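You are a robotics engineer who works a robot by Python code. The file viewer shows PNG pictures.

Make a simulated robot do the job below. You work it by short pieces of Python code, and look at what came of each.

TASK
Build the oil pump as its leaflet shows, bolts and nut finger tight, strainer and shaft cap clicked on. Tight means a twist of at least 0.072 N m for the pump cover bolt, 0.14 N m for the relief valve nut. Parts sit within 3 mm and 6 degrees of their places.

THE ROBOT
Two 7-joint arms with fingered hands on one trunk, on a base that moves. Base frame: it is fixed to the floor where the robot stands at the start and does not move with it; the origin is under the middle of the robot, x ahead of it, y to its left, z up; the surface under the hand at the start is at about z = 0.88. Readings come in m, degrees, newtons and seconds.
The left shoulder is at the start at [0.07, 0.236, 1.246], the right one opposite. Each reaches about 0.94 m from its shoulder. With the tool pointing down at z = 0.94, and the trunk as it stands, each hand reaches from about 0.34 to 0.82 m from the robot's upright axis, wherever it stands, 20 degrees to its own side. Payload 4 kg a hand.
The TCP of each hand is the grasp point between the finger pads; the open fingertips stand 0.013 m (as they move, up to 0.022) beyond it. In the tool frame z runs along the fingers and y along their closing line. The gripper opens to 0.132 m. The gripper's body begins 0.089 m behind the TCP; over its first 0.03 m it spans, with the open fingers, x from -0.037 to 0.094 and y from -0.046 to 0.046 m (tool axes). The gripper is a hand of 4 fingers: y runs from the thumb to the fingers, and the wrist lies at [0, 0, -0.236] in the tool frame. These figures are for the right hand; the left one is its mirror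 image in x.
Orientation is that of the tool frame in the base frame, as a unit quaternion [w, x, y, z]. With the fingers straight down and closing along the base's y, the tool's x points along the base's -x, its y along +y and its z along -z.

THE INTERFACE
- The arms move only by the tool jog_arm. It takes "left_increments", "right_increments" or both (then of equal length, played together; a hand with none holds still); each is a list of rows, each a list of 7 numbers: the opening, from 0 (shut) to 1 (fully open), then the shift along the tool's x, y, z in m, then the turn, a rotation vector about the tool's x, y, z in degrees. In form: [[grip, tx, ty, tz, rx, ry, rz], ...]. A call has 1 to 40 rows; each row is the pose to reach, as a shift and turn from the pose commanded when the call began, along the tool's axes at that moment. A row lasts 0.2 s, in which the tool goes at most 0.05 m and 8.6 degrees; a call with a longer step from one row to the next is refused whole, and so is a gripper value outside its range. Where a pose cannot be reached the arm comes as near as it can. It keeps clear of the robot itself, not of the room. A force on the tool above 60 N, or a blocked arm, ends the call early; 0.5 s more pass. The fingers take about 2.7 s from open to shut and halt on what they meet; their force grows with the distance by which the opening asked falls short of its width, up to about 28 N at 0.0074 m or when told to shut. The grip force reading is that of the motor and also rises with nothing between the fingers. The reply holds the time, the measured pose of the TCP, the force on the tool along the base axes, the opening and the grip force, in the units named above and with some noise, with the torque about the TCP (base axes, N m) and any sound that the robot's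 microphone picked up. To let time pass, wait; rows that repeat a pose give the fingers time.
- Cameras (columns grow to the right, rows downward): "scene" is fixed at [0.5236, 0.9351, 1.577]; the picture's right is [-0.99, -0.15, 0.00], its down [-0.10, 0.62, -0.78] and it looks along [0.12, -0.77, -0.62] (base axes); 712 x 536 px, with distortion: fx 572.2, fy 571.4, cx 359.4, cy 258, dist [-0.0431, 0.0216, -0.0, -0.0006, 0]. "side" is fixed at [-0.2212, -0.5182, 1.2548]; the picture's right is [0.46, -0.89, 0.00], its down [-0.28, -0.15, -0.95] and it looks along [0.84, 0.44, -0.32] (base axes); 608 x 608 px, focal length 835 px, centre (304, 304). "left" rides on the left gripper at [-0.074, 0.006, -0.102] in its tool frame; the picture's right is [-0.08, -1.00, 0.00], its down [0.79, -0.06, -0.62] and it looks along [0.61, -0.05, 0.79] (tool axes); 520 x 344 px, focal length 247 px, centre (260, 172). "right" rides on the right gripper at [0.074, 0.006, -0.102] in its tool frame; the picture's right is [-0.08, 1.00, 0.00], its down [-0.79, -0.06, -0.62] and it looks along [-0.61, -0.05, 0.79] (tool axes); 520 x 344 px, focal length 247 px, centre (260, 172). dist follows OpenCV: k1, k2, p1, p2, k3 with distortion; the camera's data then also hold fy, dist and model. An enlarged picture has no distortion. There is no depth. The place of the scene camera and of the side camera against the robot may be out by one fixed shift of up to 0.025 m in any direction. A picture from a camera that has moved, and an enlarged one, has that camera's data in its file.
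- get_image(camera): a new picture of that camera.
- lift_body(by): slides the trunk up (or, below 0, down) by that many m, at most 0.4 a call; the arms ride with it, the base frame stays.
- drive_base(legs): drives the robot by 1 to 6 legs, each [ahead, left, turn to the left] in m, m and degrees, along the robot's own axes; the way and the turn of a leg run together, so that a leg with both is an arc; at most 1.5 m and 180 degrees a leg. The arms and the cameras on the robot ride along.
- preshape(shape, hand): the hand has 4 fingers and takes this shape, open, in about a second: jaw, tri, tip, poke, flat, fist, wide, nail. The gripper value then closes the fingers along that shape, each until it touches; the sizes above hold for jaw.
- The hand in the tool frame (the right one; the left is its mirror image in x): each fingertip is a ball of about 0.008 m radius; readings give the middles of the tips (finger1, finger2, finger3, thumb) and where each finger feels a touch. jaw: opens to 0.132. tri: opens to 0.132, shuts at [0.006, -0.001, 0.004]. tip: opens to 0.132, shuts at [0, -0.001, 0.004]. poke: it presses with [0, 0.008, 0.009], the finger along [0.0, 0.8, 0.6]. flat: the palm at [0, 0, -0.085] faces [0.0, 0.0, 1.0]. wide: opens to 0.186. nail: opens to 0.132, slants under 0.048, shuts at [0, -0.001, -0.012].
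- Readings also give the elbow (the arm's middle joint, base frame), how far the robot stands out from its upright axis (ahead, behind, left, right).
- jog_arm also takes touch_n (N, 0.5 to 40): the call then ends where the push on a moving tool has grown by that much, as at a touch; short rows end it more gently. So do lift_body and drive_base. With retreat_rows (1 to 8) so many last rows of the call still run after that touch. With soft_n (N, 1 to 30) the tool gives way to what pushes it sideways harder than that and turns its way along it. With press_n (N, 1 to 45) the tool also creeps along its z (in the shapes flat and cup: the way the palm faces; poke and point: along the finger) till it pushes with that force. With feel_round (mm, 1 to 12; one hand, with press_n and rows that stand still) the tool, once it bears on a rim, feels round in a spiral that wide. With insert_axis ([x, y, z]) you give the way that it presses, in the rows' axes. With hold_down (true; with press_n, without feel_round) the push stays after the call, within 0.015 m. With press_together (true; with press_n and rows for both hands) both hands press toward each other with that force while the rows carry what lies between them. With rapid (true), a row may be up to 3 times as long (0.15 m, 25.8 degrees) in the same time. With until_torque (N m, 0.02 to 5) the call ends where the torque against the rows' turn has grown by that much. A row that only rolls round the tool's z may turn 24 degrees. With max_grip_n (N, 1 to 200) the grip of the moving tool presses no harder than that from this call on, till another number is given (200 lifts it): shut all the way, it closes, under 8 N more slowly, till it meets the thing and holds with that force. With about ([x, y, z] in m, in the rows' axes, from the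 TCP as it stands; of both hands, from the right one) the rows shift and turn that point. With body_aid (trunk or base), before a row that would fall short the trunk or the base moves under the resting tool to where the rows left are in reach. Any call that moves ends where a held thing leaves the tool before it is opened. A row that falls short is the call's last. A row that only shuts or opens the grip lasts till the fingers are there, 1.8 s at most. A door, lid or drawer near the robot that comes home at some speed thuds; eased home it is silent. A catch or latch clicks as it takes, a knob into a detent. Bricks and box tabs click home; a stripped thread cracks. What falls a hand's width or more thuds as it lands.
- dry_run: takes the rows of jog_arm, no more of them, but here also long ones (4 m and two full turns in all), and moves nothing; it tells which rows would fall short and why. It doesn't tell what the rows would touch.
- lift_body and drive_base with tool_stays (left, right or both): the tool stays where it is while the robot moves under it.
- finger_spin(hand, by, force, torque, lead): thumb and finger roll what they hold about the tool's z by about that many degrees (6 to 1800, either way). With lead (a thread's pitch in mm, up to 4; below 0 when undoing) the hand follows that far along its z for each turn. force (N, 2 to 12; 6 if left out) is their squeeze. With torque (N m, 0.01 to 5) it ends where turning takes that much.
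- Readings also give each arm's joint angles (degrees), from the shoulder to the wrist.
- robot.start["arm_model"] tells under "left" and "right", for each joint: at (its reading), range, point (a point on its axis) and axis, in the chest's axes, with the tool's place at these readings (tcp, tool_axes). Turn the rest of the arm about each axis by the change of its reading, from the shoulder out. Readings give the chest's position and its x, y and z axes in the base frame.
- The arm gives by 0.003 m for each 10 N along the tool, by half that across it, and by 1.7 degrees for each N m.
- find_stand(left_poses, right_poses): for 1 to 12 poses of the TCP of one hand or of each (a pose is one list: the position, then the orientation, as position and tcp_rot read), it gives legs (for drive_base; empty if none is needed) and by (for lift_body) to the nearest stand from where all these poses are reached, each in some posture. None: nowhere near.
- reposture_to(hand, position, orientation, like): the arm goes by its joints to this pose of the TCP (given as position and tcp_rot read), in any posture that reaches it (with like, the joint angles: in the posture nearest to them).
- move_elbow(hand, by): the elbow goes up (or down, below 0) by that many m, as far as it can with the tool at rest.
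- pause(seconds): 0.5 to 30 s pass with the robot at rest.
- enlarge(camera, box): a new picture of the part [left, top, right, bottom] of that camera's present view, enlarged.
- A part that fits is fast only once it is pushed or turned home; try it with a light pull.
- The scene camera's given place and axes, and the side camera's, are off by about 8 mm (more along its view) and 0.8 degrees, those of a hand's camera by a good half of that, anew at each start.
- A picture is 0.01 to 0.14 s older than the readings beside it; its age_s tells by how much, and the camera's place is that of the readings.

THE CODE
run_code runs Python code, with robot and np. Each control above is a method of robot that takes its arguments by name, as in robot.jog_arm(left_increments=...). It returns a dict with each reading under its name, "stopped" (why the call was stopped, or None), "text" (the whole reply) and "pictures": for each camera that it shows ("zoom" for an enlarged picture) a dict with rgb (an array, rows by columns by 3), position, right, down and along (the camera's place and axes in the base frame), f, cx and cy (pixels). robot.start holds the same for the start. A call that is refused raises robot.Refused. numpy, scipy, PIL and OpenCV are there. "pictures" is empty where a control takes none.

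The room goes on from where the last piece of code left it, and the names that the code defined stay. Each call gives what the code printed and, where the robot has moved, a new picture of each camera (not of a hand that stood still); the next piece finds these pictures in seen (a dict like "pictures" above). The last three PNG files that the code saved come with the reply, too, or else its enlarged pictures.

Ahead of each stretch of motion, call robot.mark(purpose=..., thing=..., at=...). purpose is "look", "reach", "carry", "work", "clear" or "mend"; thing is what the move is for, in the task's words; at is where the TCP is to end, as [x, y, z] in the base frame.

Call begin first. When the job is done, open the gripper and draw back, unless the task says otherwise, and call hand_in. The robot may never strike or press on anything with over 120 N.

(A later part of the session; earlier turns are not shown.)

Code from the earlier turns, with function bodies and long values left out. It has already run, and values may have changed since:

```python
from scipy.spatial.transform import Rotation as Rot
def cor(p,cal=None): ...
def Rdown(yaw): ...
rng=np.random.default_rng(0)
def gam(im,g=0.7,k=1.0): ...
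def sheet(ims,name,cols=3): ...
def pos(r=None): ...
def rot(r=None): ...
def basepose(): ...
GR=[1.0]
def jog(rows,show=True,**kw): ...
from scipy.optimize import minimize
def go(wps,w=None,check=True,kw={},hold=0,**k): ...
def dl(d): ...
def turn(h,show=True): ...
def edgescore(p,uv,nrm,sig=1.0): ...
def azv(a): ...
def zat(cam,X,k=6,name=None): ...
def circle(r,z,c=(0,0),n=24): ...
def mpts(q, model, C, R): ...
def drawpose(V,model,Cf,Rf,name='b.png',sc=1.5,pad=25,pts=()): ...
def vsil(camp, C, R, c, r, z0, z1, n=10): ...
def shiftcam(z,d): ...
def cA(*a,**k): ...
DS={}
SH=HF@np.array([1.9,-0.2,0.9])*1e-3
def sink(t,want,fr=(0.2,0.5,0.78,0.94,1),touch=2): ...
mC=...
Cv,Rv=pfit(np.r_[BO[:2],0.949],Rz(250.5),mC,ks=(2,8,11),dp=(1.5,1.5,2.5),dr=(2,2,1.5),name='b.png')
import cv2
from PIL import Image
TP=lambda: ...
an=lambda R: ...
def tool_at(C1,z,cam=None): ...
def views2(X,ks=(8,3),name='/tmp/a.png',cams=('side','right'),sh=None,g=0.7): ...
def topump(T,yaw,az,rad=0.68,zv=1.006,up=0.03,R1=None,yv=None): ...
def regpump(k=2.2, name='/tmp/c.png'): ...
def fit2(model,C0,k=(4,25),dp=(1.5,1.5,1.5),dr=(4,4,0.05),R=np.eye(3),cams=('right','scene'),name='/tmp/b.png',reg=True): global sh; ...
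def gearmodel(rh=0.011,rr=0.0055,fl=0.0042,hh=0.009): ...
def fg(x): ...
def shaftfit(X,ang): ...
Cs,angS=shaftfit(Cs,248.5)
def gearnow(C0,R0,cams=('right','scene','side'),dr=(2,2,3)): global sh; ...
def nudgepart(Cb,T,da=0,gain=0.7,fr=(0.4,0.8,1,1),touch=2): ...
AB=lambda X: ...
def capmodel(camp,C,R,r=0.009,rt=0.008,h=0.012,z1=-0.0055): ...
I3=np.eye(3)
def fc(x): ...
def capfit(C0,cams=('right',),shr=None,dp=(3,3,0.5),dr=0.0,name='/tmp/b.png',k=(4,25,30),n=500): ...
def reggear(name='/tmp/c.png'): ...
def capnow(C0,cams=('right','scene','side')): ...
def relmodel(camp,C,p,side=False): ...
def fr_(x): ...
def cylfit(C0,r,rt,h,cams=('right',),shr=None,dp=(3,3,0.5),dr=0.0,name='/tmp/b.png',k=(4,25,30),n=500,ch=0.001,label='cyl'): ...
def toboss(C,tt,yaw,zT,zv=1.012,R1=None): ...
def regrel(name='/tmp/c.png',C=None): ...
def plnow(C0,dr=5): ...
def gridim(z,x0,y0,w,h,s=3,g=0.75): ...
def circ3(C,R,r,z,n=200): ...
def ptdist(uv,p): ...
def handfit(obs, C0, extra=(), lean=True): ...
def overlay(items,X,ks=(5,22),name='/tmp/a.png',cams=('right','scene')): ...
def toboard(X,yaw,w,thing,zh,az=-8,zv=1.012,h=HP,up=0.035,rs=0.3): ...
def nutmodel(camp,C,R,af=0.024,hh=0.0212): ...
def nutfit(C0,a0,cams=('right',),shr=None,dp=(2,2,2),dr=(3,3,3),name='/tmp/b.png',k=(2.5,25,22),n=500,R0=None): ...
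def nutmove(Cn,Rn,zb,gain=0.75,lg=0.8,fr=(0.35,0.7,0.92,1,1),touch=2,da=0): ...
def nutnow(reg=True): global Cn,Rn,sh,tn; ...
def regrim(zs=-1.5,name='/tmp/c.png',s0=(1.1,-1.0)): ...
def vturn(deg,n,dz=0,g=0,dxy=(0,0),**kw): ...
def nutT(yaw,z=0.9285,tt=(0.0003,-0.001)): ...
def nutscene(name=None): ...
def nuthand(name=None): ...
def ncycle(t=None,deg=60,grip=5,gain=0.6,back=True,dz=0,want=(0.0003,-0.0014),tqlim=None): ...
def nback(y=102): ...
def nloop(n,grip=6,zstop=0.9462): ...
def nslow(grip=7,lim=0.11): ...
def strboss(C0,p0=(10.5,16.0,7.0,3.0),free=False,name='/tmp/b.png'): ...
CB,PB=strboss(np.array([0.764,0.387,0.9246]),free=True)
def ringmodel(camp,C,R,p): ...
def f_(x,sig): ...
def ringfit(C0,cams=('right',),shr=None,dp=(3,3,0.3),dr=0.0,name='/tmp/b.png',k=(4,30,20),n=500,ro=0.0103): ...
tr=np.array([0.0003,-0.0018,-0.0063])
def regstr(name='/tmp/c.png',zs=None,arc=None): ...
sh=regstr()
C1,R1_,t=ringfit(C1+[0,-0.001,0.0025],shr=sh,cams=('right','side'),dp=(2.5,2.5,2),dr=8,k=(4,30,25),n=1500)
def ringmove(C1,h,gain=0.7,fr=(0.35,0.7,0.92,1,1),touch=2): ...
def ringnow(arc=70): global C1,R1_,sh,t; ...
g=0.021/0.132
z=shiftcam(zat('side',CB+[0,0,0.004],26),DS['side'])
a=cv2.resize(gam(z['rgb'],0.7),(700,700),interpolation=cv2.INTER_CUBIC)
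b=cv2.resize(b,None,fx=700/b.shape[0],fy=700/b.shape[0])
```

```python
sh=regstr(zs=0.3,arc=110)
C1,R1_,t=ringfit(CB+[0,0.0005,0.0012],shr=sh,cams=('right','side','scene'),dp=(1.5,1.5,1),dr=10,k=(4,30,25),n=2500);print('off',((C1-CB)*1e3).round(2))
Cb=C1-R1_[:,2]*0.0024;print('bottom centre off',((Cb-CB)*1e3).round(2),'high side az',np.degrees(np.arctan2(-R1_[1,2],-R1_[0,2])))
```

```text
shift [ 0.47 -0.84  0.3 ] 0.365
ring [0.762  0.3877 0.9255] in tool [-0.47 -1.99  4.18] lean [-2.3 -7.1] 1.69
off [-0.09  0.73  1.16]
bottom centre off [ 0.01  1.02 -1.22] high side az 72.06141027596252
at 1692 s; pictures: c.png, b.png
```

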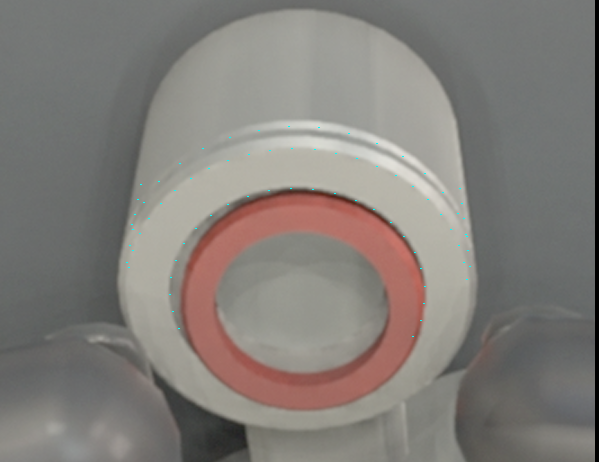

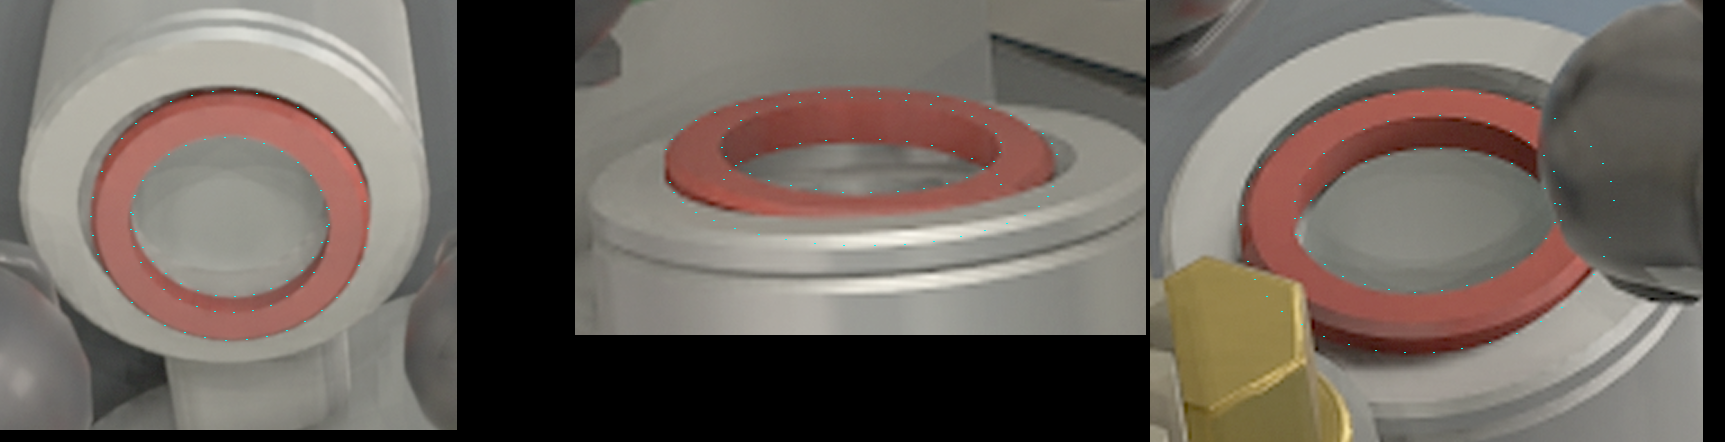

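```python
OUT=np.vstack([m[0] for m in mC]);OUT=Cv+OUT@Rv.T;rr=np.linalg.norm(OUT[:,:2]-Cs[:2],axis=1);OUT=OUT[rr>0.022]
near=OUT[np.linalg.norm(OUT[:,:2]-CB[:2],axis=1)<0.062];print(len(near));print(((near[:,:2]-CB[:2])*1e3).round(0).tolist())
for y in (64,70,76,82,88):
    R=Rdown(y);L=(OUT-CB)@R*1e3;o=[]
    for y0,y1,hw in ((4,26,8.5),(26,50,11.5),(-30,-4,10.5),(-55,-30,12.5)):
        k=(L[:,1]>y0)&(L[:,1]<y1);o.append(round(float(-L[k,0].max()-hw),1) if k.any() else None)
    print(y,'room for the pinch line behind the boss centre',o)
```

```text
95
[[-16.0, 58.0], [-16.0, 56.0], [-15.0, 53.0], [-14.0, 51.0], [-14.0, 49.0], [-13.0, 47.0], [-12.0, 45.0], [-12.0, 42.0], [-11.0, 40.0], [-11.0, 38.0], [-10.0, 36.0], [-8.0, 34.0], [-7.0, 32.0], [-5.0, 32.0], [-3.0, 31.0], [-1.0, 31.0], [1.0, 31.0], [3.0, 31.0], [5.0, 31.0], [7.0, 31.0], [9.0, 31.0], [11.0, 31.0], [13.0, 31.0], [15.0, 31.0], [17.0, 31.0], [19.0, 31.0], [21.0, 31.0], [23.0, 31.0], [25.0, 32.0], [27.0, 32.0], [30.0, 33.0], [32.0, 33.0], [34.0, 34.0], [36.0, 35.0], [39.0, 36.0], [41.0, 37.0], [43.0, 37.0], [45.0, 38.0], [48.0, 39.0], [-16.0, 58.0], [-16.0, 56.0], [-15.0, 53.0], [-14.0, 51.0], [-14.0, 49.0], [-13.0, 47.0], [-12.0, 45.0], [-12.0, 42.0], [-11.0, 40.0], [-11.0, 38.0], [-10.0, 36.0], [-8.0, 34.0], [-7.0, 32.0], [-5.0, 32.0], [-3.0, 31.0], [-1.0, 31.0], [1.0, 31.0], [3.0, 31.0], [5.0, 31.0], [7.0, 31.0], [9.0, 31.0], [11.0, 31.0], [13.0, 31.0], [15.0, 31.0], [17.0, 31.0], [19.0, 31.0], [21.0, 31.0], [23.0, 31.0], [25.0, 32.0], [27.0, 32.0], [30.0, 33.0], [32.0, 33.0], [34.0, 34.0], [36.0, 35.0], [39.0, 36.0], [41.0, 37.0], [43.0, 37.0], [45.0, 38.0], [48.0, 39.0], [-4.0, 36.0], [-2.0, 36.0], [-0.0, 37.0], [1.0, 38.0], [1.0, 40.0], [0.0, 42.0], [-1.0, 43.0], [-3.0, 43.0], [-5.0, 42.0], [-6.0, 41.0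], [-6.0, 39.0], [-5.0, 37.0], [-11.0, 59.0], [-8.0, 59.0], [-6.0, 60.0], [-5.0, 61.0], [-12.0, 60.0]]
64 room for the pinch line behind the boss centre [17.7, 17.9, 26.9, 48.5]
70 room for the pinch line behind the boss centre [19.5, 26.1, 24.6, 40.3]
76 room for the pinch line behind the boss centre [21.0, 34.6, 22.9, 32.8]
82 room for the pinch line behind the boss centre [21.9, None, 21.6, 27.2]
88 room for the pinch line behind the boss centre [22.5, None, 20.9, 21.9]
at 1692 s; pictures: none, as the robot has not moved
```

```python
yw=80
T=CB-sh-Rdown(yw)@np.array([0.0155,-0.0015,0]);T[2]=0.9262
robot.mark(purpose='mend',thing='O-ring',at=[float(T[0]),float(T[1]),0.921])
go([T+[0,0,0.002],T],w=0.002,yaw=yw,R1=Rdown(yw),rspan=(0,0.8),gspan=(0,0.9),vmax=0.006,acc=0.003,hold=1,check=False,kw=dict(touch_n=2.5))
sh=regstr(zs=0.3,arc=110);print('boss in tool',(rot().T@(CB-sh-pos())*1e3).round(2),TP())
def rv2():
    z=shiftcam(zat('side',CB+[0,0,0.004],22),DS['side']);a=cv2.resize(gam(z['rgb'],0.7),(640,640),interpolation=cv2.INTER_CUBIC)
    b=gam(zat('right',CB-sh+[0,0.005,0],3)['rgb'],0.7);b=cv2.resize(b,None,fx=640/b.shape[0],fy=640/b.shape[0]);Image.fromarray(np.hstack([a,b])).save('/tmp/a.png')
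rv2()
```

```text
t 1693.9 p [0.7615 0.4027 0.9251] yaw 80.0 tilt [ 0.29 -0.35] F [0.2, 0.2, -0.1] w 0.0 gf 3.6 | stop: None
    ["right joints allow a turn about the tool's z of: [170.0, -180.0]"]
shift [ 2.04 -1.46  0.3 ] 0.364
boss in tool [14.26 -1.03  1.12] [[-0.3, 5.6, -9.8], [0.5, -9.1, -12.3]]
at 1694 s; pictures: scene, right, side, c.png, a.png
```

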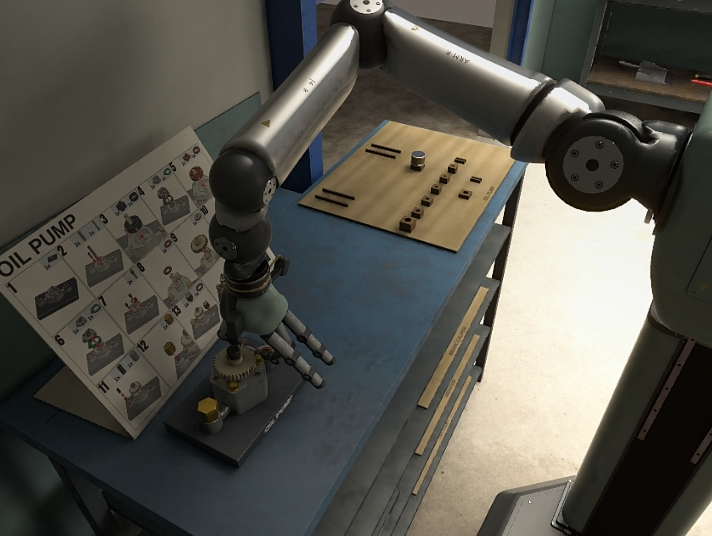

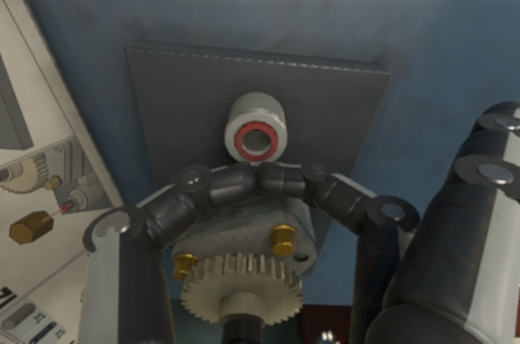

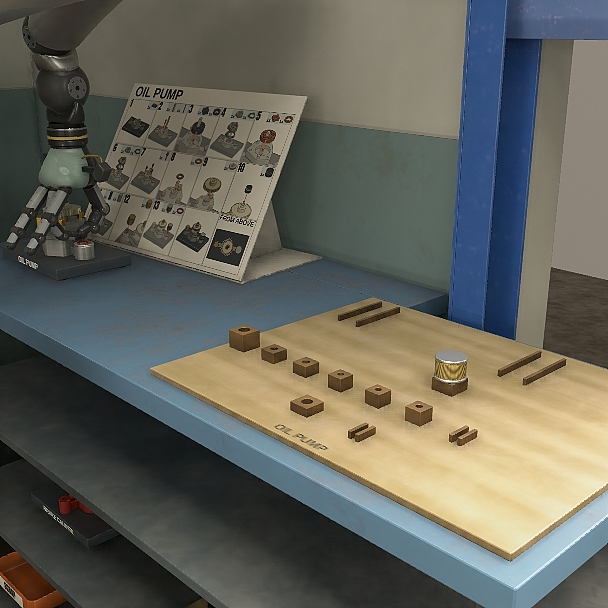

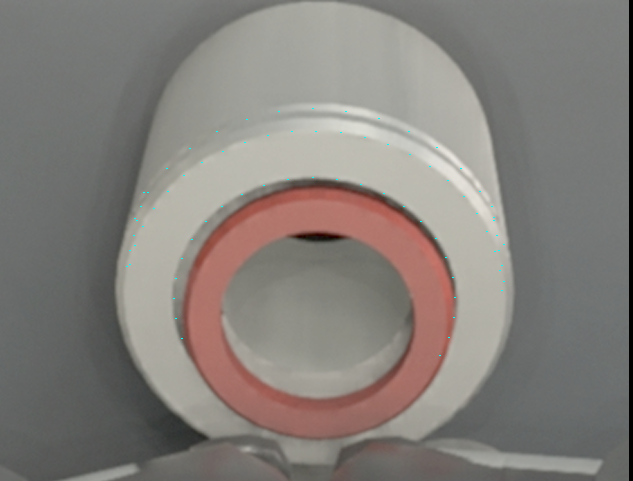

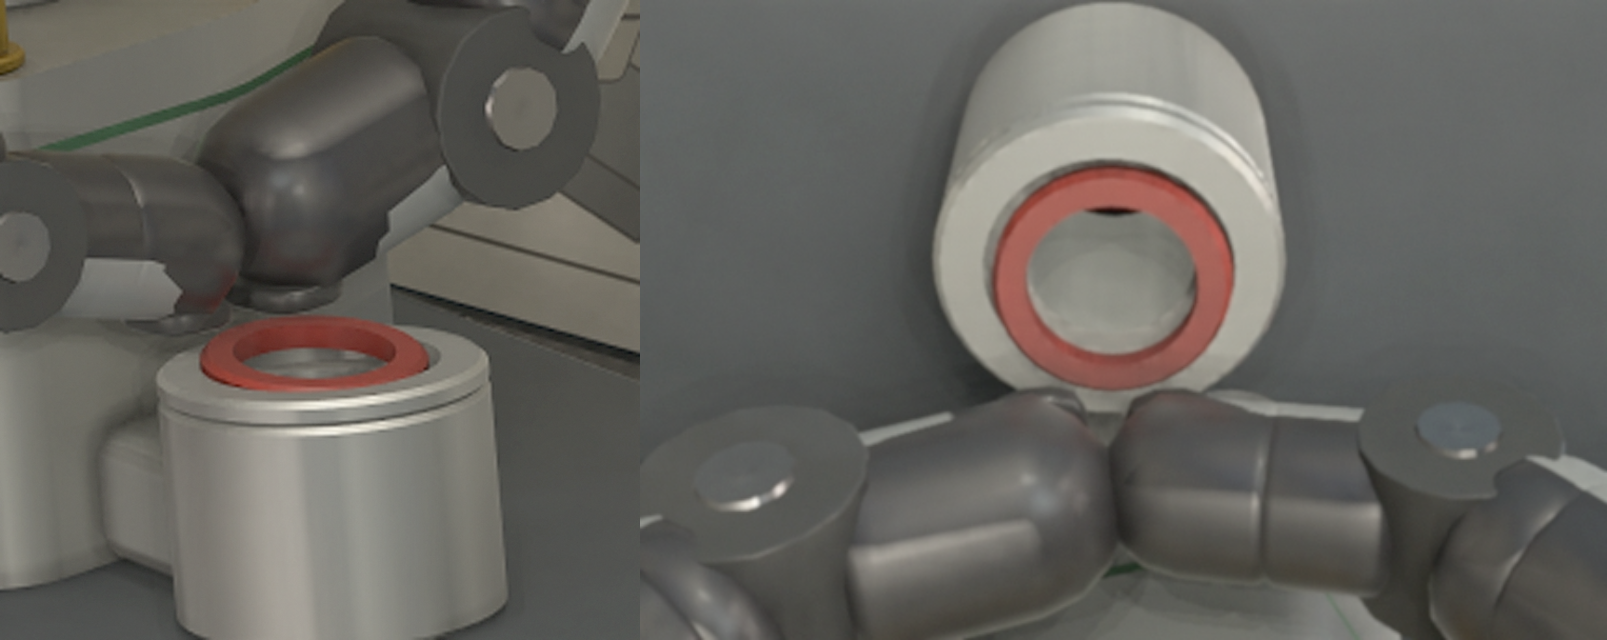

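```python
jog([[GR[0],-0.0014,0.0003,0,0,0,0]]+[[GR[0],-0.0018,0.0003,z,0,0,0] for z in (0.0008,0.0016,0.0024,0.003,0.0036)],touch_n=1.8)
sh=regstr(zs=0.3,arc=110);print('boss in tool',(rot().T@(CB-sh-pos())*1e3).round(2),TP());rv2()
```

```text
t 1695.8 p [0.7623 0.4048 0.9211] yaw 80.0 tilt [ 0.29 -0.35] F [0.5, -0.1, 1.6] w 0.0 gf 3.7 | stop: stopped in row 6 (right hand): the force on the tool changed by as much as was asked; the commanded pose now lies on the row's line, as far along as the tool got
    ['right_touch: [-, [0.0033, 0.0014, -0.0018], -, [0.0041, -0.0041, -0.0019]]', "right joints allow a turn about the tool's z of: [170.0, -180.0]", "stopped in row 6 (right hand): the force on the tool changed by as much as was asked; the commanded pose now lies on the row's line, as far along as the tool got"]
shift [ 1.46 -1.73  0.3 ] 0.376
boss in tool [16.12 -1.14 -2.87] [[-0.1, 7.4, -10.6], [-0.5, -9.8, -12.1]]
at 1696 s; pictures: scene, side, c.png, a.png
```

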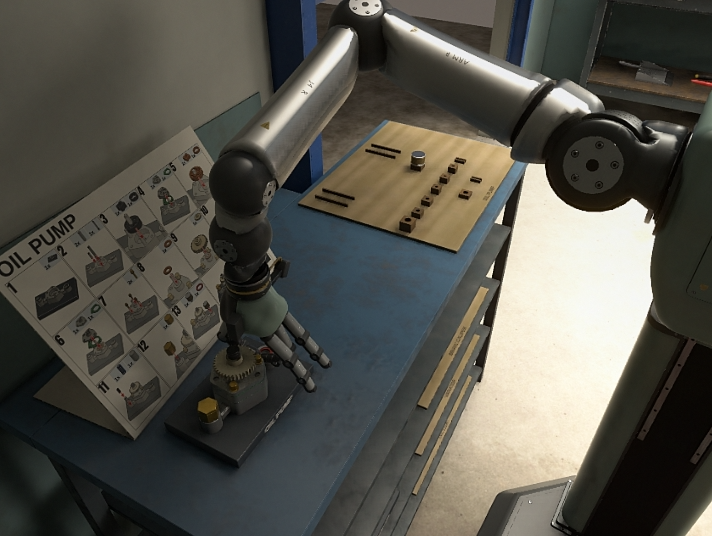

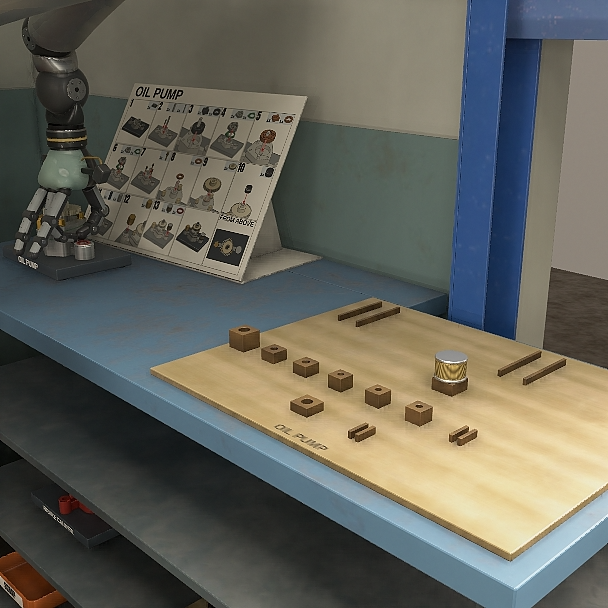

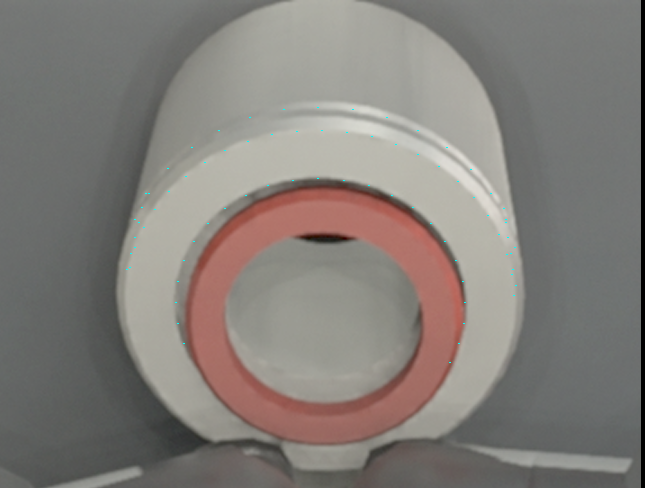

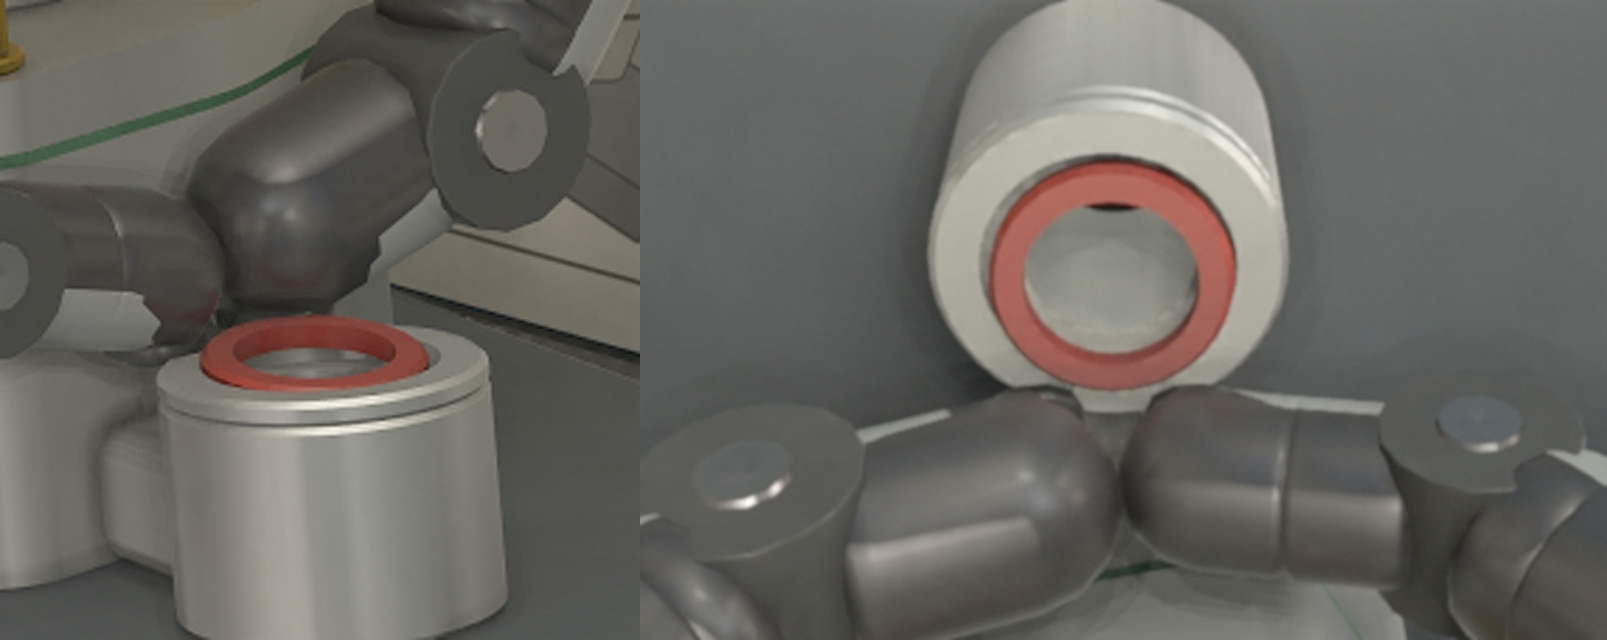

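```python
jog([[GR[0],x,0,-0.0006,0,0,0] for x in (0.0005,0.0012,0.0019,0.0026,0.0032,0.0036)],touch_n=3)
sh=regstr(zs=0.3,arc=110);print('boss in tool',(rot().T@(CB-sh-pos())*1e3).round(2),TP());rv2()
```

```text
t 1697.4 p [0.7622 0.4023 0.9223] yaw 80.0 tilt [ 0.29 -0.35] F [-1.0, -0.2, 0.0] w 0.0 gf 3.6 | stop: None
    ["right joints allow a turn about the tool's z of: [170.0, -180.0]"]
shift [ 1.65 -1.56  0.3 ] 0.403
boss in tool [13.83 -0.64 -1.68] [[-0.4, 2.9, -11.7], [-0.3, -9.2, -13.1]]
at 1697 s; pictures: scene, side, c.png, a.png
```

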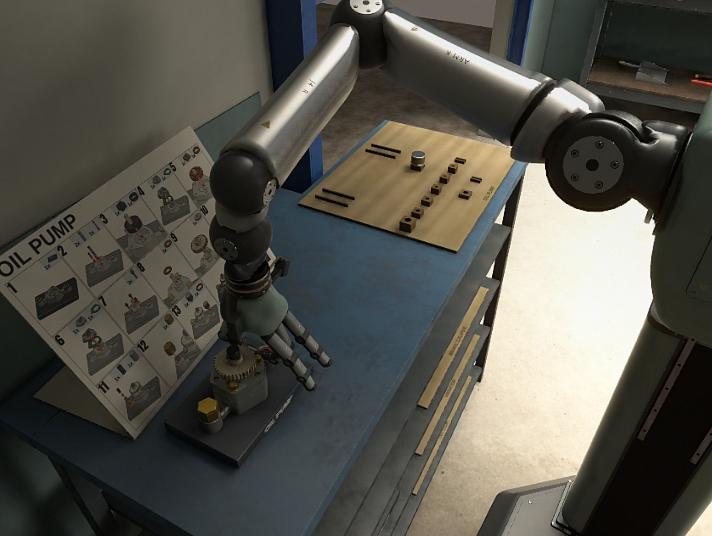

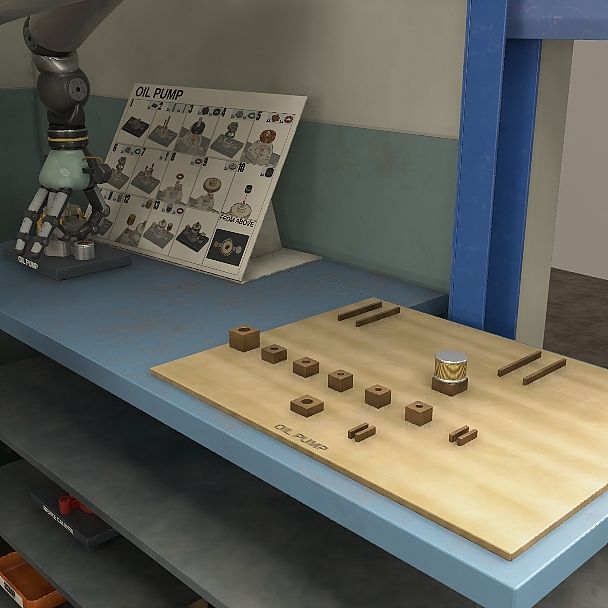

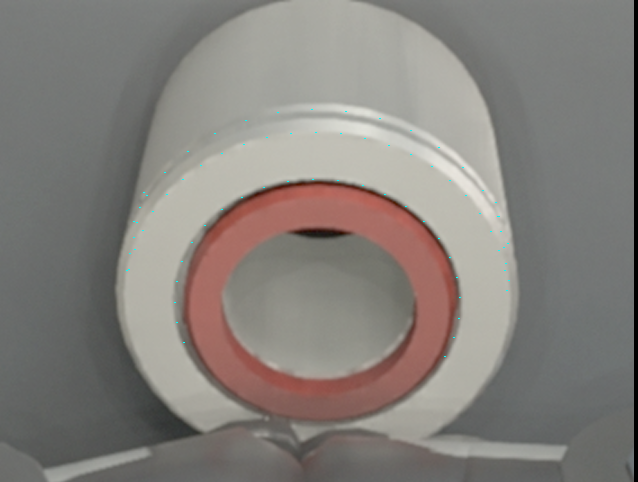

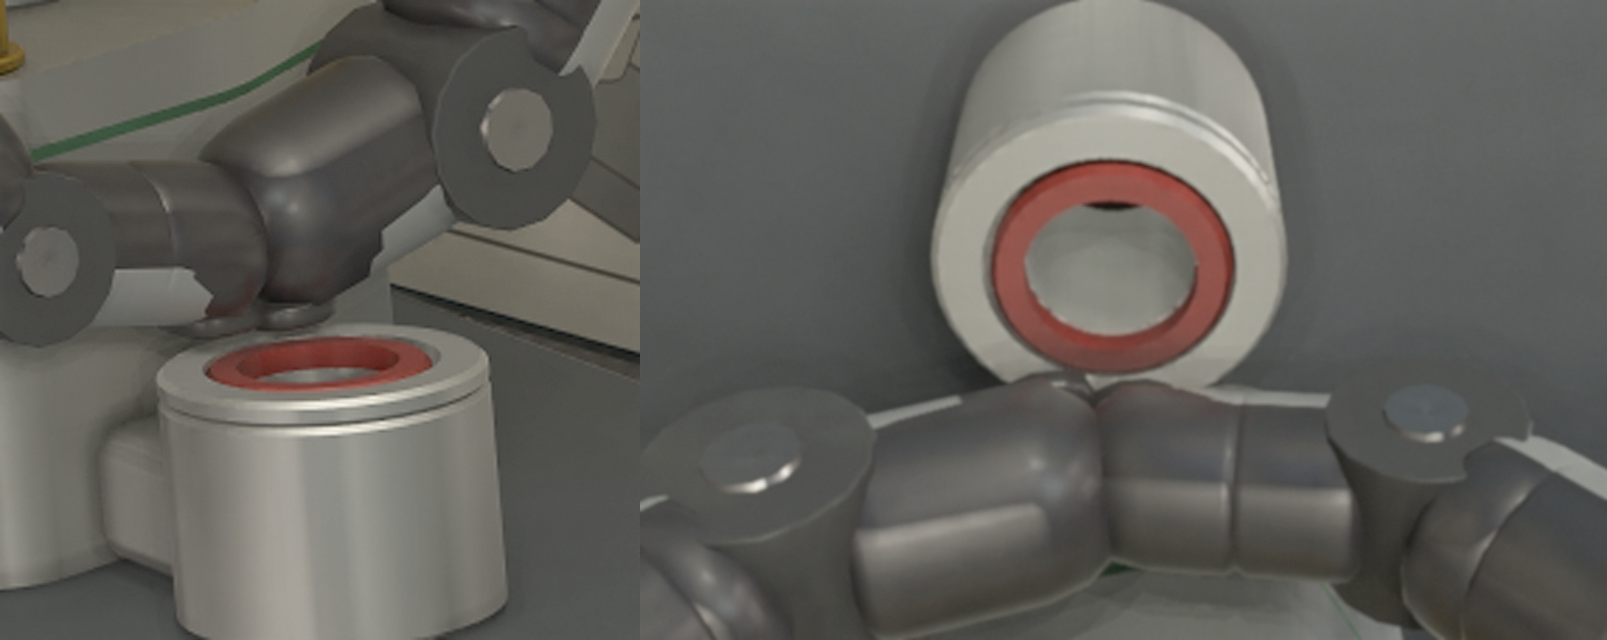

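```python
C1,R1_,t=ringfit(CB,shr=sh,cams=('right','side'),dp=(1,1,1),dr=5,k=(4,30,25),n=800);print('off',((C1-CB)*1e3).round(2))
STR=np.array([0.5775,-0.270,0.9269])
a=zat('scene',STR-[0,0,0.015],18)['rgb'];b=zat('side',STR-[0,0,0.015],8)['rgb']
c=robot.enlarge(camera='side',box=[138,212,258,290])['pictures']['zoom']['rgb']
a=cv2.resize(a,None,fx=560/a.shape[0],fy=560/a.shape[0]);b=cv2.resize(b,(560,560))
Image.fromarray(np.hstack([a,b])).save('/tmp/a.png');Image.fromarray(cv2.resize(gam(c,0.7),None,fx=2,fy=2,interpolation=cv2.INTER_CUBIC)).save('/tmp/c.png')
```

```text
ring [0.762  0.3874 0.9246] in tool [13.45 -0.47 -1.94] lean [-0.9 -1.8] 1.07
off [-0.1   0.4   0.25]
at 1697 s; pictures: b.png, a.png, c.png
```

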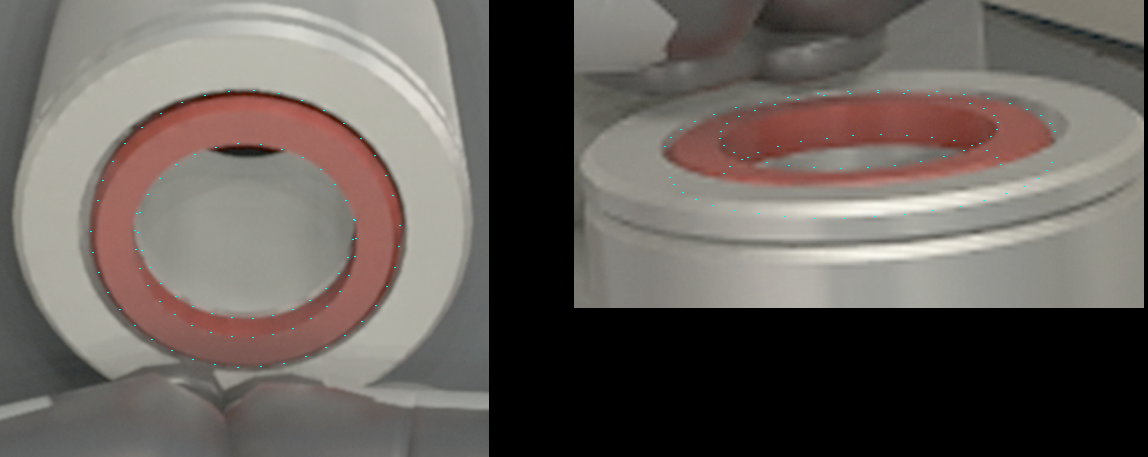

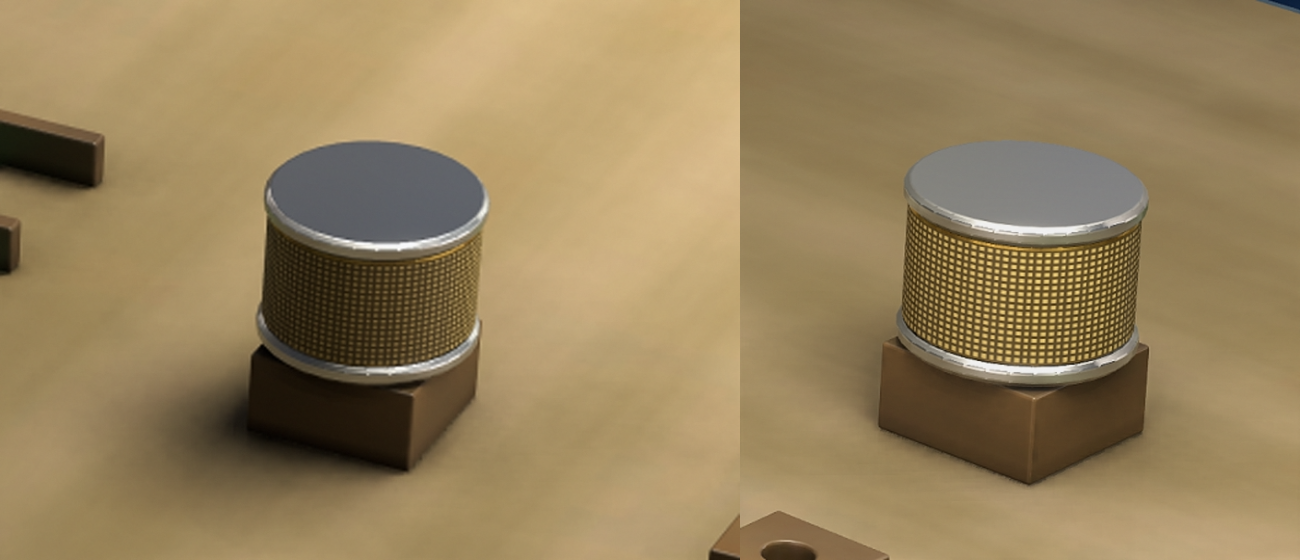

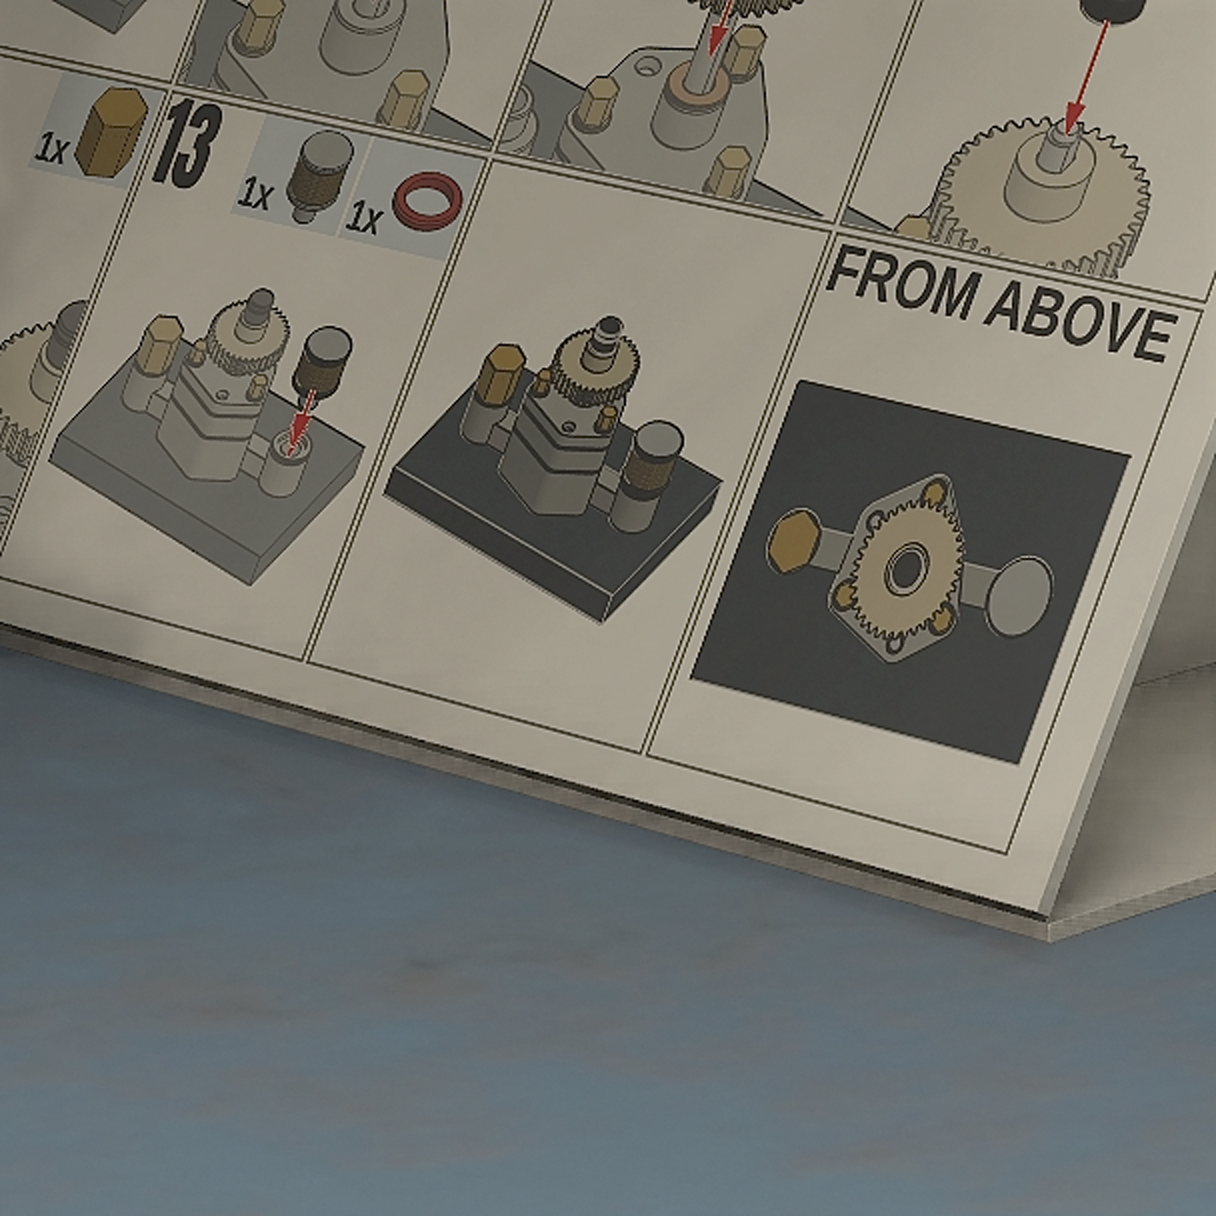

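```python
def strmodel(camp,C,R,p):
    rt,ro,h,rm=np.array(p)*1e-3
    return [cA(rt,0,(0,0),40),circle(ro-0.0003,-0.0026,(0,0),40)+('near',),circle(ro-0.0005,-h,(0,0),40)+('near',),circle(rm+0.0003,-h+0.0028,(0,0),40)+('near',)]+vsil(camp,C,R,(0,0),rm,-h+0.005,-0.005,10)
Vv={c:shiftcam(zat(c,STR-[0,0,0.012],k),DS[c]) for c,k in (('scene',22),('side',11))};Q={c:cor(Vv[c]) for c in Vv}
p0=np.array([15.8,16.8,24,16.2])
def f_(x,sig):
    C=STR+x[:3]*1e-3;return -sum(edgescore(Vv[c],*mpts(Q[c],strmodel(np.array(Q[c]['position']),C,I3,p0+x[3:]),C,I3),sig).mean() for c in Vv)
cs=sorted(rng.uniform(-1,1,(3000,7))*[2.5,2.5,2,0.8,0.8,2,0.8],key=lambda x:f_(x,4))[:4];res=[]
for x in cs:
    for sig in (3,1.5): o=minimize(f_,x,args=(sig,),method='Nelder-Mead',options=dict(initial_simplex=x+np.vstack([np.zeros(7),0.3*np.eye(7)]),maxfev=900));x=o.x
    res.append(o)
x=min(res,key=lambda o:o.fun).x;CST=STR+x[:3]*1e-3;PS=p0+x[3:];print(CST,PS)
ims=[]
for c in Vv: drawpose({c:Vv[c]},strmodel(np.array(Q[c]['position']),CST,I3,PS),CST,I3,'/tmp/b.png',1.5,60);ims.append(np.array(Image.open('/tmp/b.png')))
sheet(ims,'/tmp/b.png',2)
for c in [(0.528,-0.167),(0.511,-0.217),(0.494,-0.266),(0.475,-0.322),(0.61,-0.33),(0.70,-0.33),(0.545,-0.117)]:
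    d=np.array(c)-CST[:2];print(c,round(np.linalg.norm(d)*1e3,1),round(np.degrees(np.arctan2(d[1],d[0])),1))
```

```text
[ 0.5773 -0.2702  0.9269] [16.0493 17.0831 23.6582 16.2295]
(0.528, -0.167) 114.4 115.6
(0.511, -0.217) 85.0 141.3
(0.494, -0.266) 83.4 177.1
(0.475, -0.322) 114.7 -153.1
(0.61, -0.33) 68.2 -61.4
(0.7, -0.33) 136.5 -26.0
(0.545, -0.117) 156.5 101.9
at 1697 s; pictures: b.png
```

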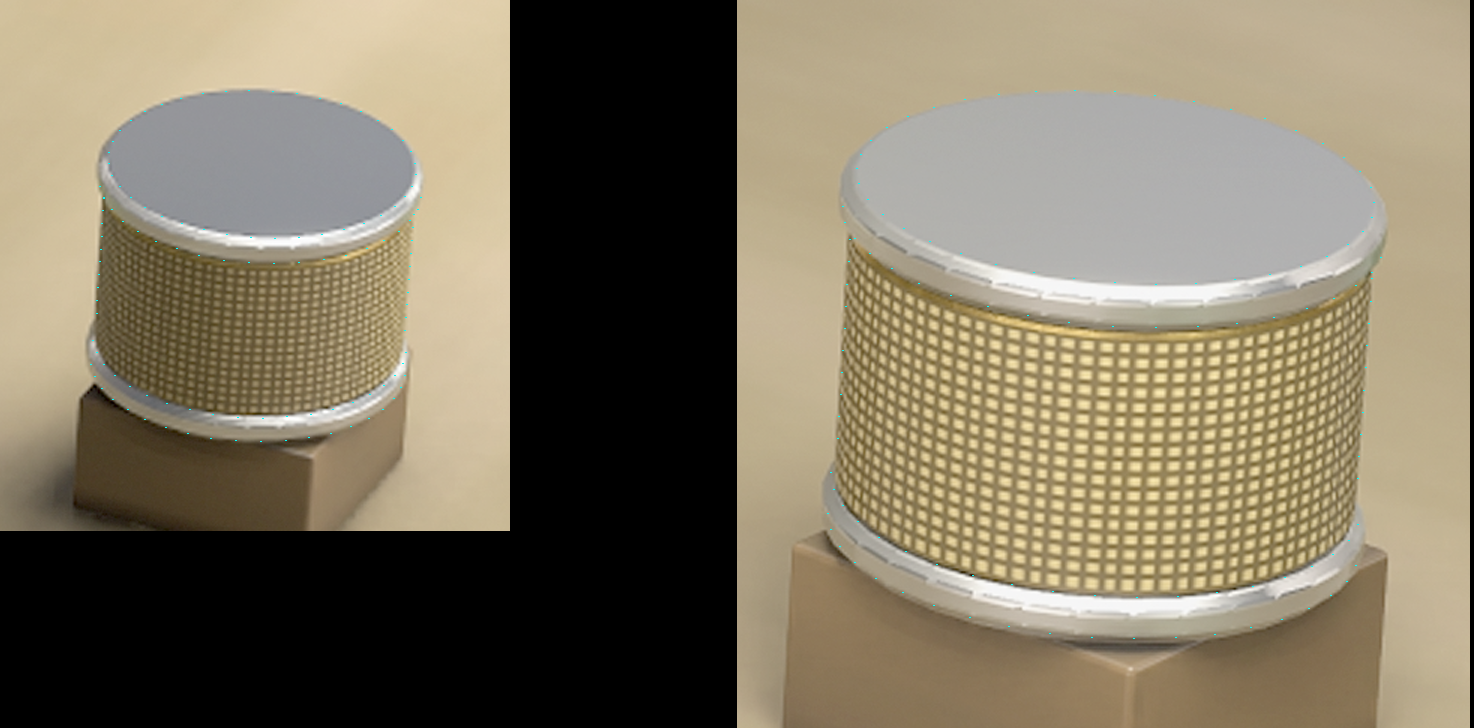

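```python
yw=-8
X=CST-SH-Rdown(yw)@np.array([0,-0.0013,0])
robot.mark(purpose='reach',thing='strainer',at=[float(X[0]),float(X[1]),0.906])
b=basepose();p=pos();h=22;via=np.r_[b[:2]+azv(-10)[:2]*0.68,0.975];yv=yw+(b[2]-h)
go([p+[-0.002,-0.008,0.012],p+[-0.004,-0.035,0.04],via],w=0.043,yaw=yv,R1=Rdown(yv),rspan=(0.45,1),gspan=(0.4,1),acc=0.010,rnd=0.012)
turn(h)
T=np.r_[X[:2],0.934]
go([T+[0,0,0.03],T],yaw=yw,R1=Rdown(yw),rspan=(0,0.7),acc=0.010,rnd=0.03,hold=1)
def strfit(C0,cams=('right',),shr=None,dp=(3,3,1),dr=0.0,name='/tmp/b.png',k=(2.2,20,18),n=700,extra=None):
    Vv={}
    for c in cams: Vv[c]=shiftcam(zat('right',C0-shr-[0,0,0.012],k[0]),shr) if c=='right' else shiftcam(zat(c,C0-[0,0,0.016],k[1] if c=='scene' else k[2]),DS[c])
    Q={c:cor(Vv[c]) for c in Vv};s=np.r_[dp,dr,dr].astype(float);Ms={c:strmodel(np.array(Q[c]['position']),C0,I3,PS) for c in Vv}
    def pose(x): x=x*s;return C0+x[:3]*1e-3,Rot.from_rotvec(np.radians([x[3],x[4],0])).as_matrix()
    def f(x,sig): C,R=pose(x);return -sum(edgescore(Vv[c],*mpts(Q[c],Ms[c],C,R),sig).mean() for c in Vv)
    cs=sorted([np.zeros(5)]+list(rng.uniform(-1,1,(n,5))),key=lambda x:f(x,3))[:4];res=[]
    for x in cs:
        for sig,hh in((2.5,0.2),(1.2,0.08)):
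            o=minimize(f,x,args=(sig,),method='Nelder-Mead',options=dict(initial_simplex=x+np.vstack([np.zeros(5),hh*np.eye(5)]),xatol=0.01,maxfev=400));x=o.x
        res.append(o)
    o=min(res,key=lambda o:o.fun);C,R=pose(o.x);ims=[]
    for c in Vv: drawpose({c:Vv[c]},Ms[c],C,R,name,1.4,110 if c=='side' else 50);ims.append(np.array(Image.open(name)))
    sheet(ims,name,len(ims))
    t=rot().T@(C-shr-pos());print('strainer',C.round(4),'in tool',(t*1e3).round(2),'lean',np.degrees(R[:2,2]).round(1),round(-o.fun,2));return C,R,t
print(TP());C2,R2_,t=strfit(CST,shr=SH)
```

```text
t 1700.2 p [0.7579 0.2221 0.9744] yaw 36.4 tilt [-0.25  0.04] F [-0.1, 0.0, 0.3] w 0.0298 gf 0.0 | stop: None
    ["right joints allow a turn about the tool's z of: [150.0, -210.0]"]
t 1702.6 p [ 0.4783 -0.2167  0.9748] yaw -8.9 tilt [-0.1   0.24] F [-0.9, 0.7, 0.5] w 0.0413 gf 0.0 | stop: None
t 1704.5 p [ 0.5769 -0.2659  0.9332] yaw -8.0 tilt [ 0.22 -0.13] F [0.0, 0.9, -0.4] w 0.0413 gf 0.1 | stop: None
    ["right joints allow a turn about the tool's z of: [160.0, -250.0]"]
[[-0.3, 30.0, -10.6], [-0.3, -30.7, -12.4]]
strainer [ 0.5782 -0.2707  0.9264] in tool [-0.42 -3.4   5.89] lean [0. 0.] 0.38
at 1705 s; pictures: scene, right, left, side, b.png
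```

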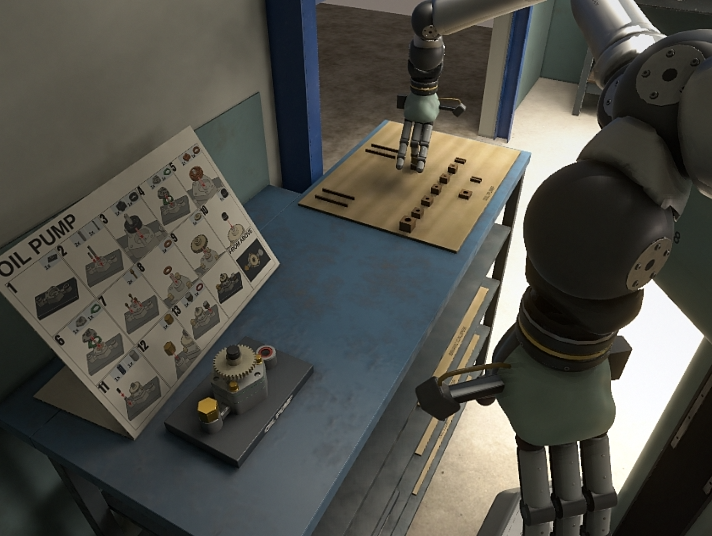

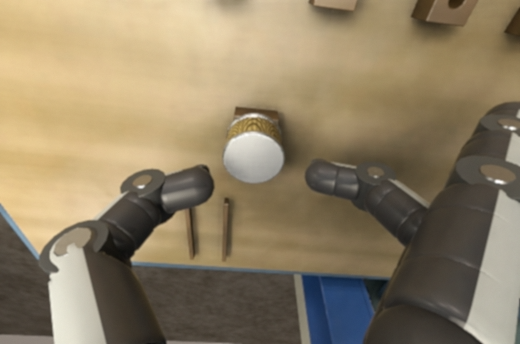

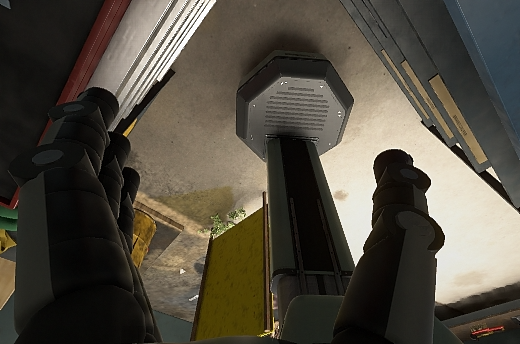

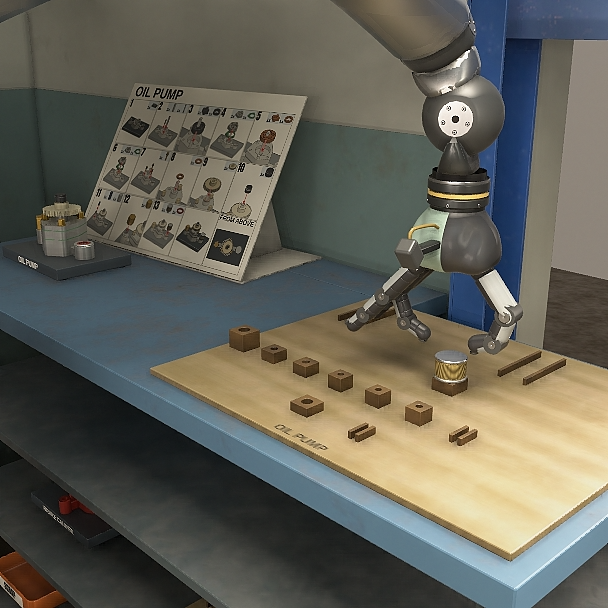

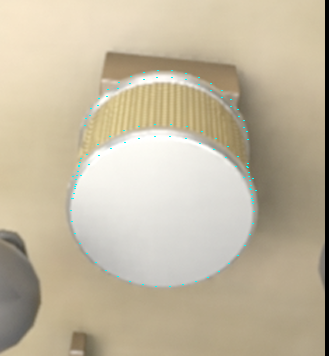

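```python
Cq=pos()+rot()@t
sink(t*[1,0.85,1],(0.0,-1.3,-19.5),fr=(0.15,0.38,0.62,0.82,0.95,1),touch=2.5)
C2,R2_,t=strfit(Cq+SH,shr=SH,dp=(3,3,1.5));print(TP())
views2(CST-[0,0,0.01],ks=(7,2))
```

```text
t 1706.3 p [ 0.5778 -0.268   0.9088] yaw -8.0 tilt [ 0.22 -0.13] F [0.4, 0.9, -0.4] w 0.0413 gf 0.1 | stop: None
    ["right joints allow a turn about the tool's z of: [160.0, -250.0]"]
strainer [ 0.5779 -0.2706  0.9279] in tool [  0.99  -1.47 -19.98] lean [0. 0.] 0.36
[[-0.3, 30.0, -10.6], [-0.3, -30.7, -12.4]]
at 1706 s; pictures: scene, right, side, b.png, a.png
```

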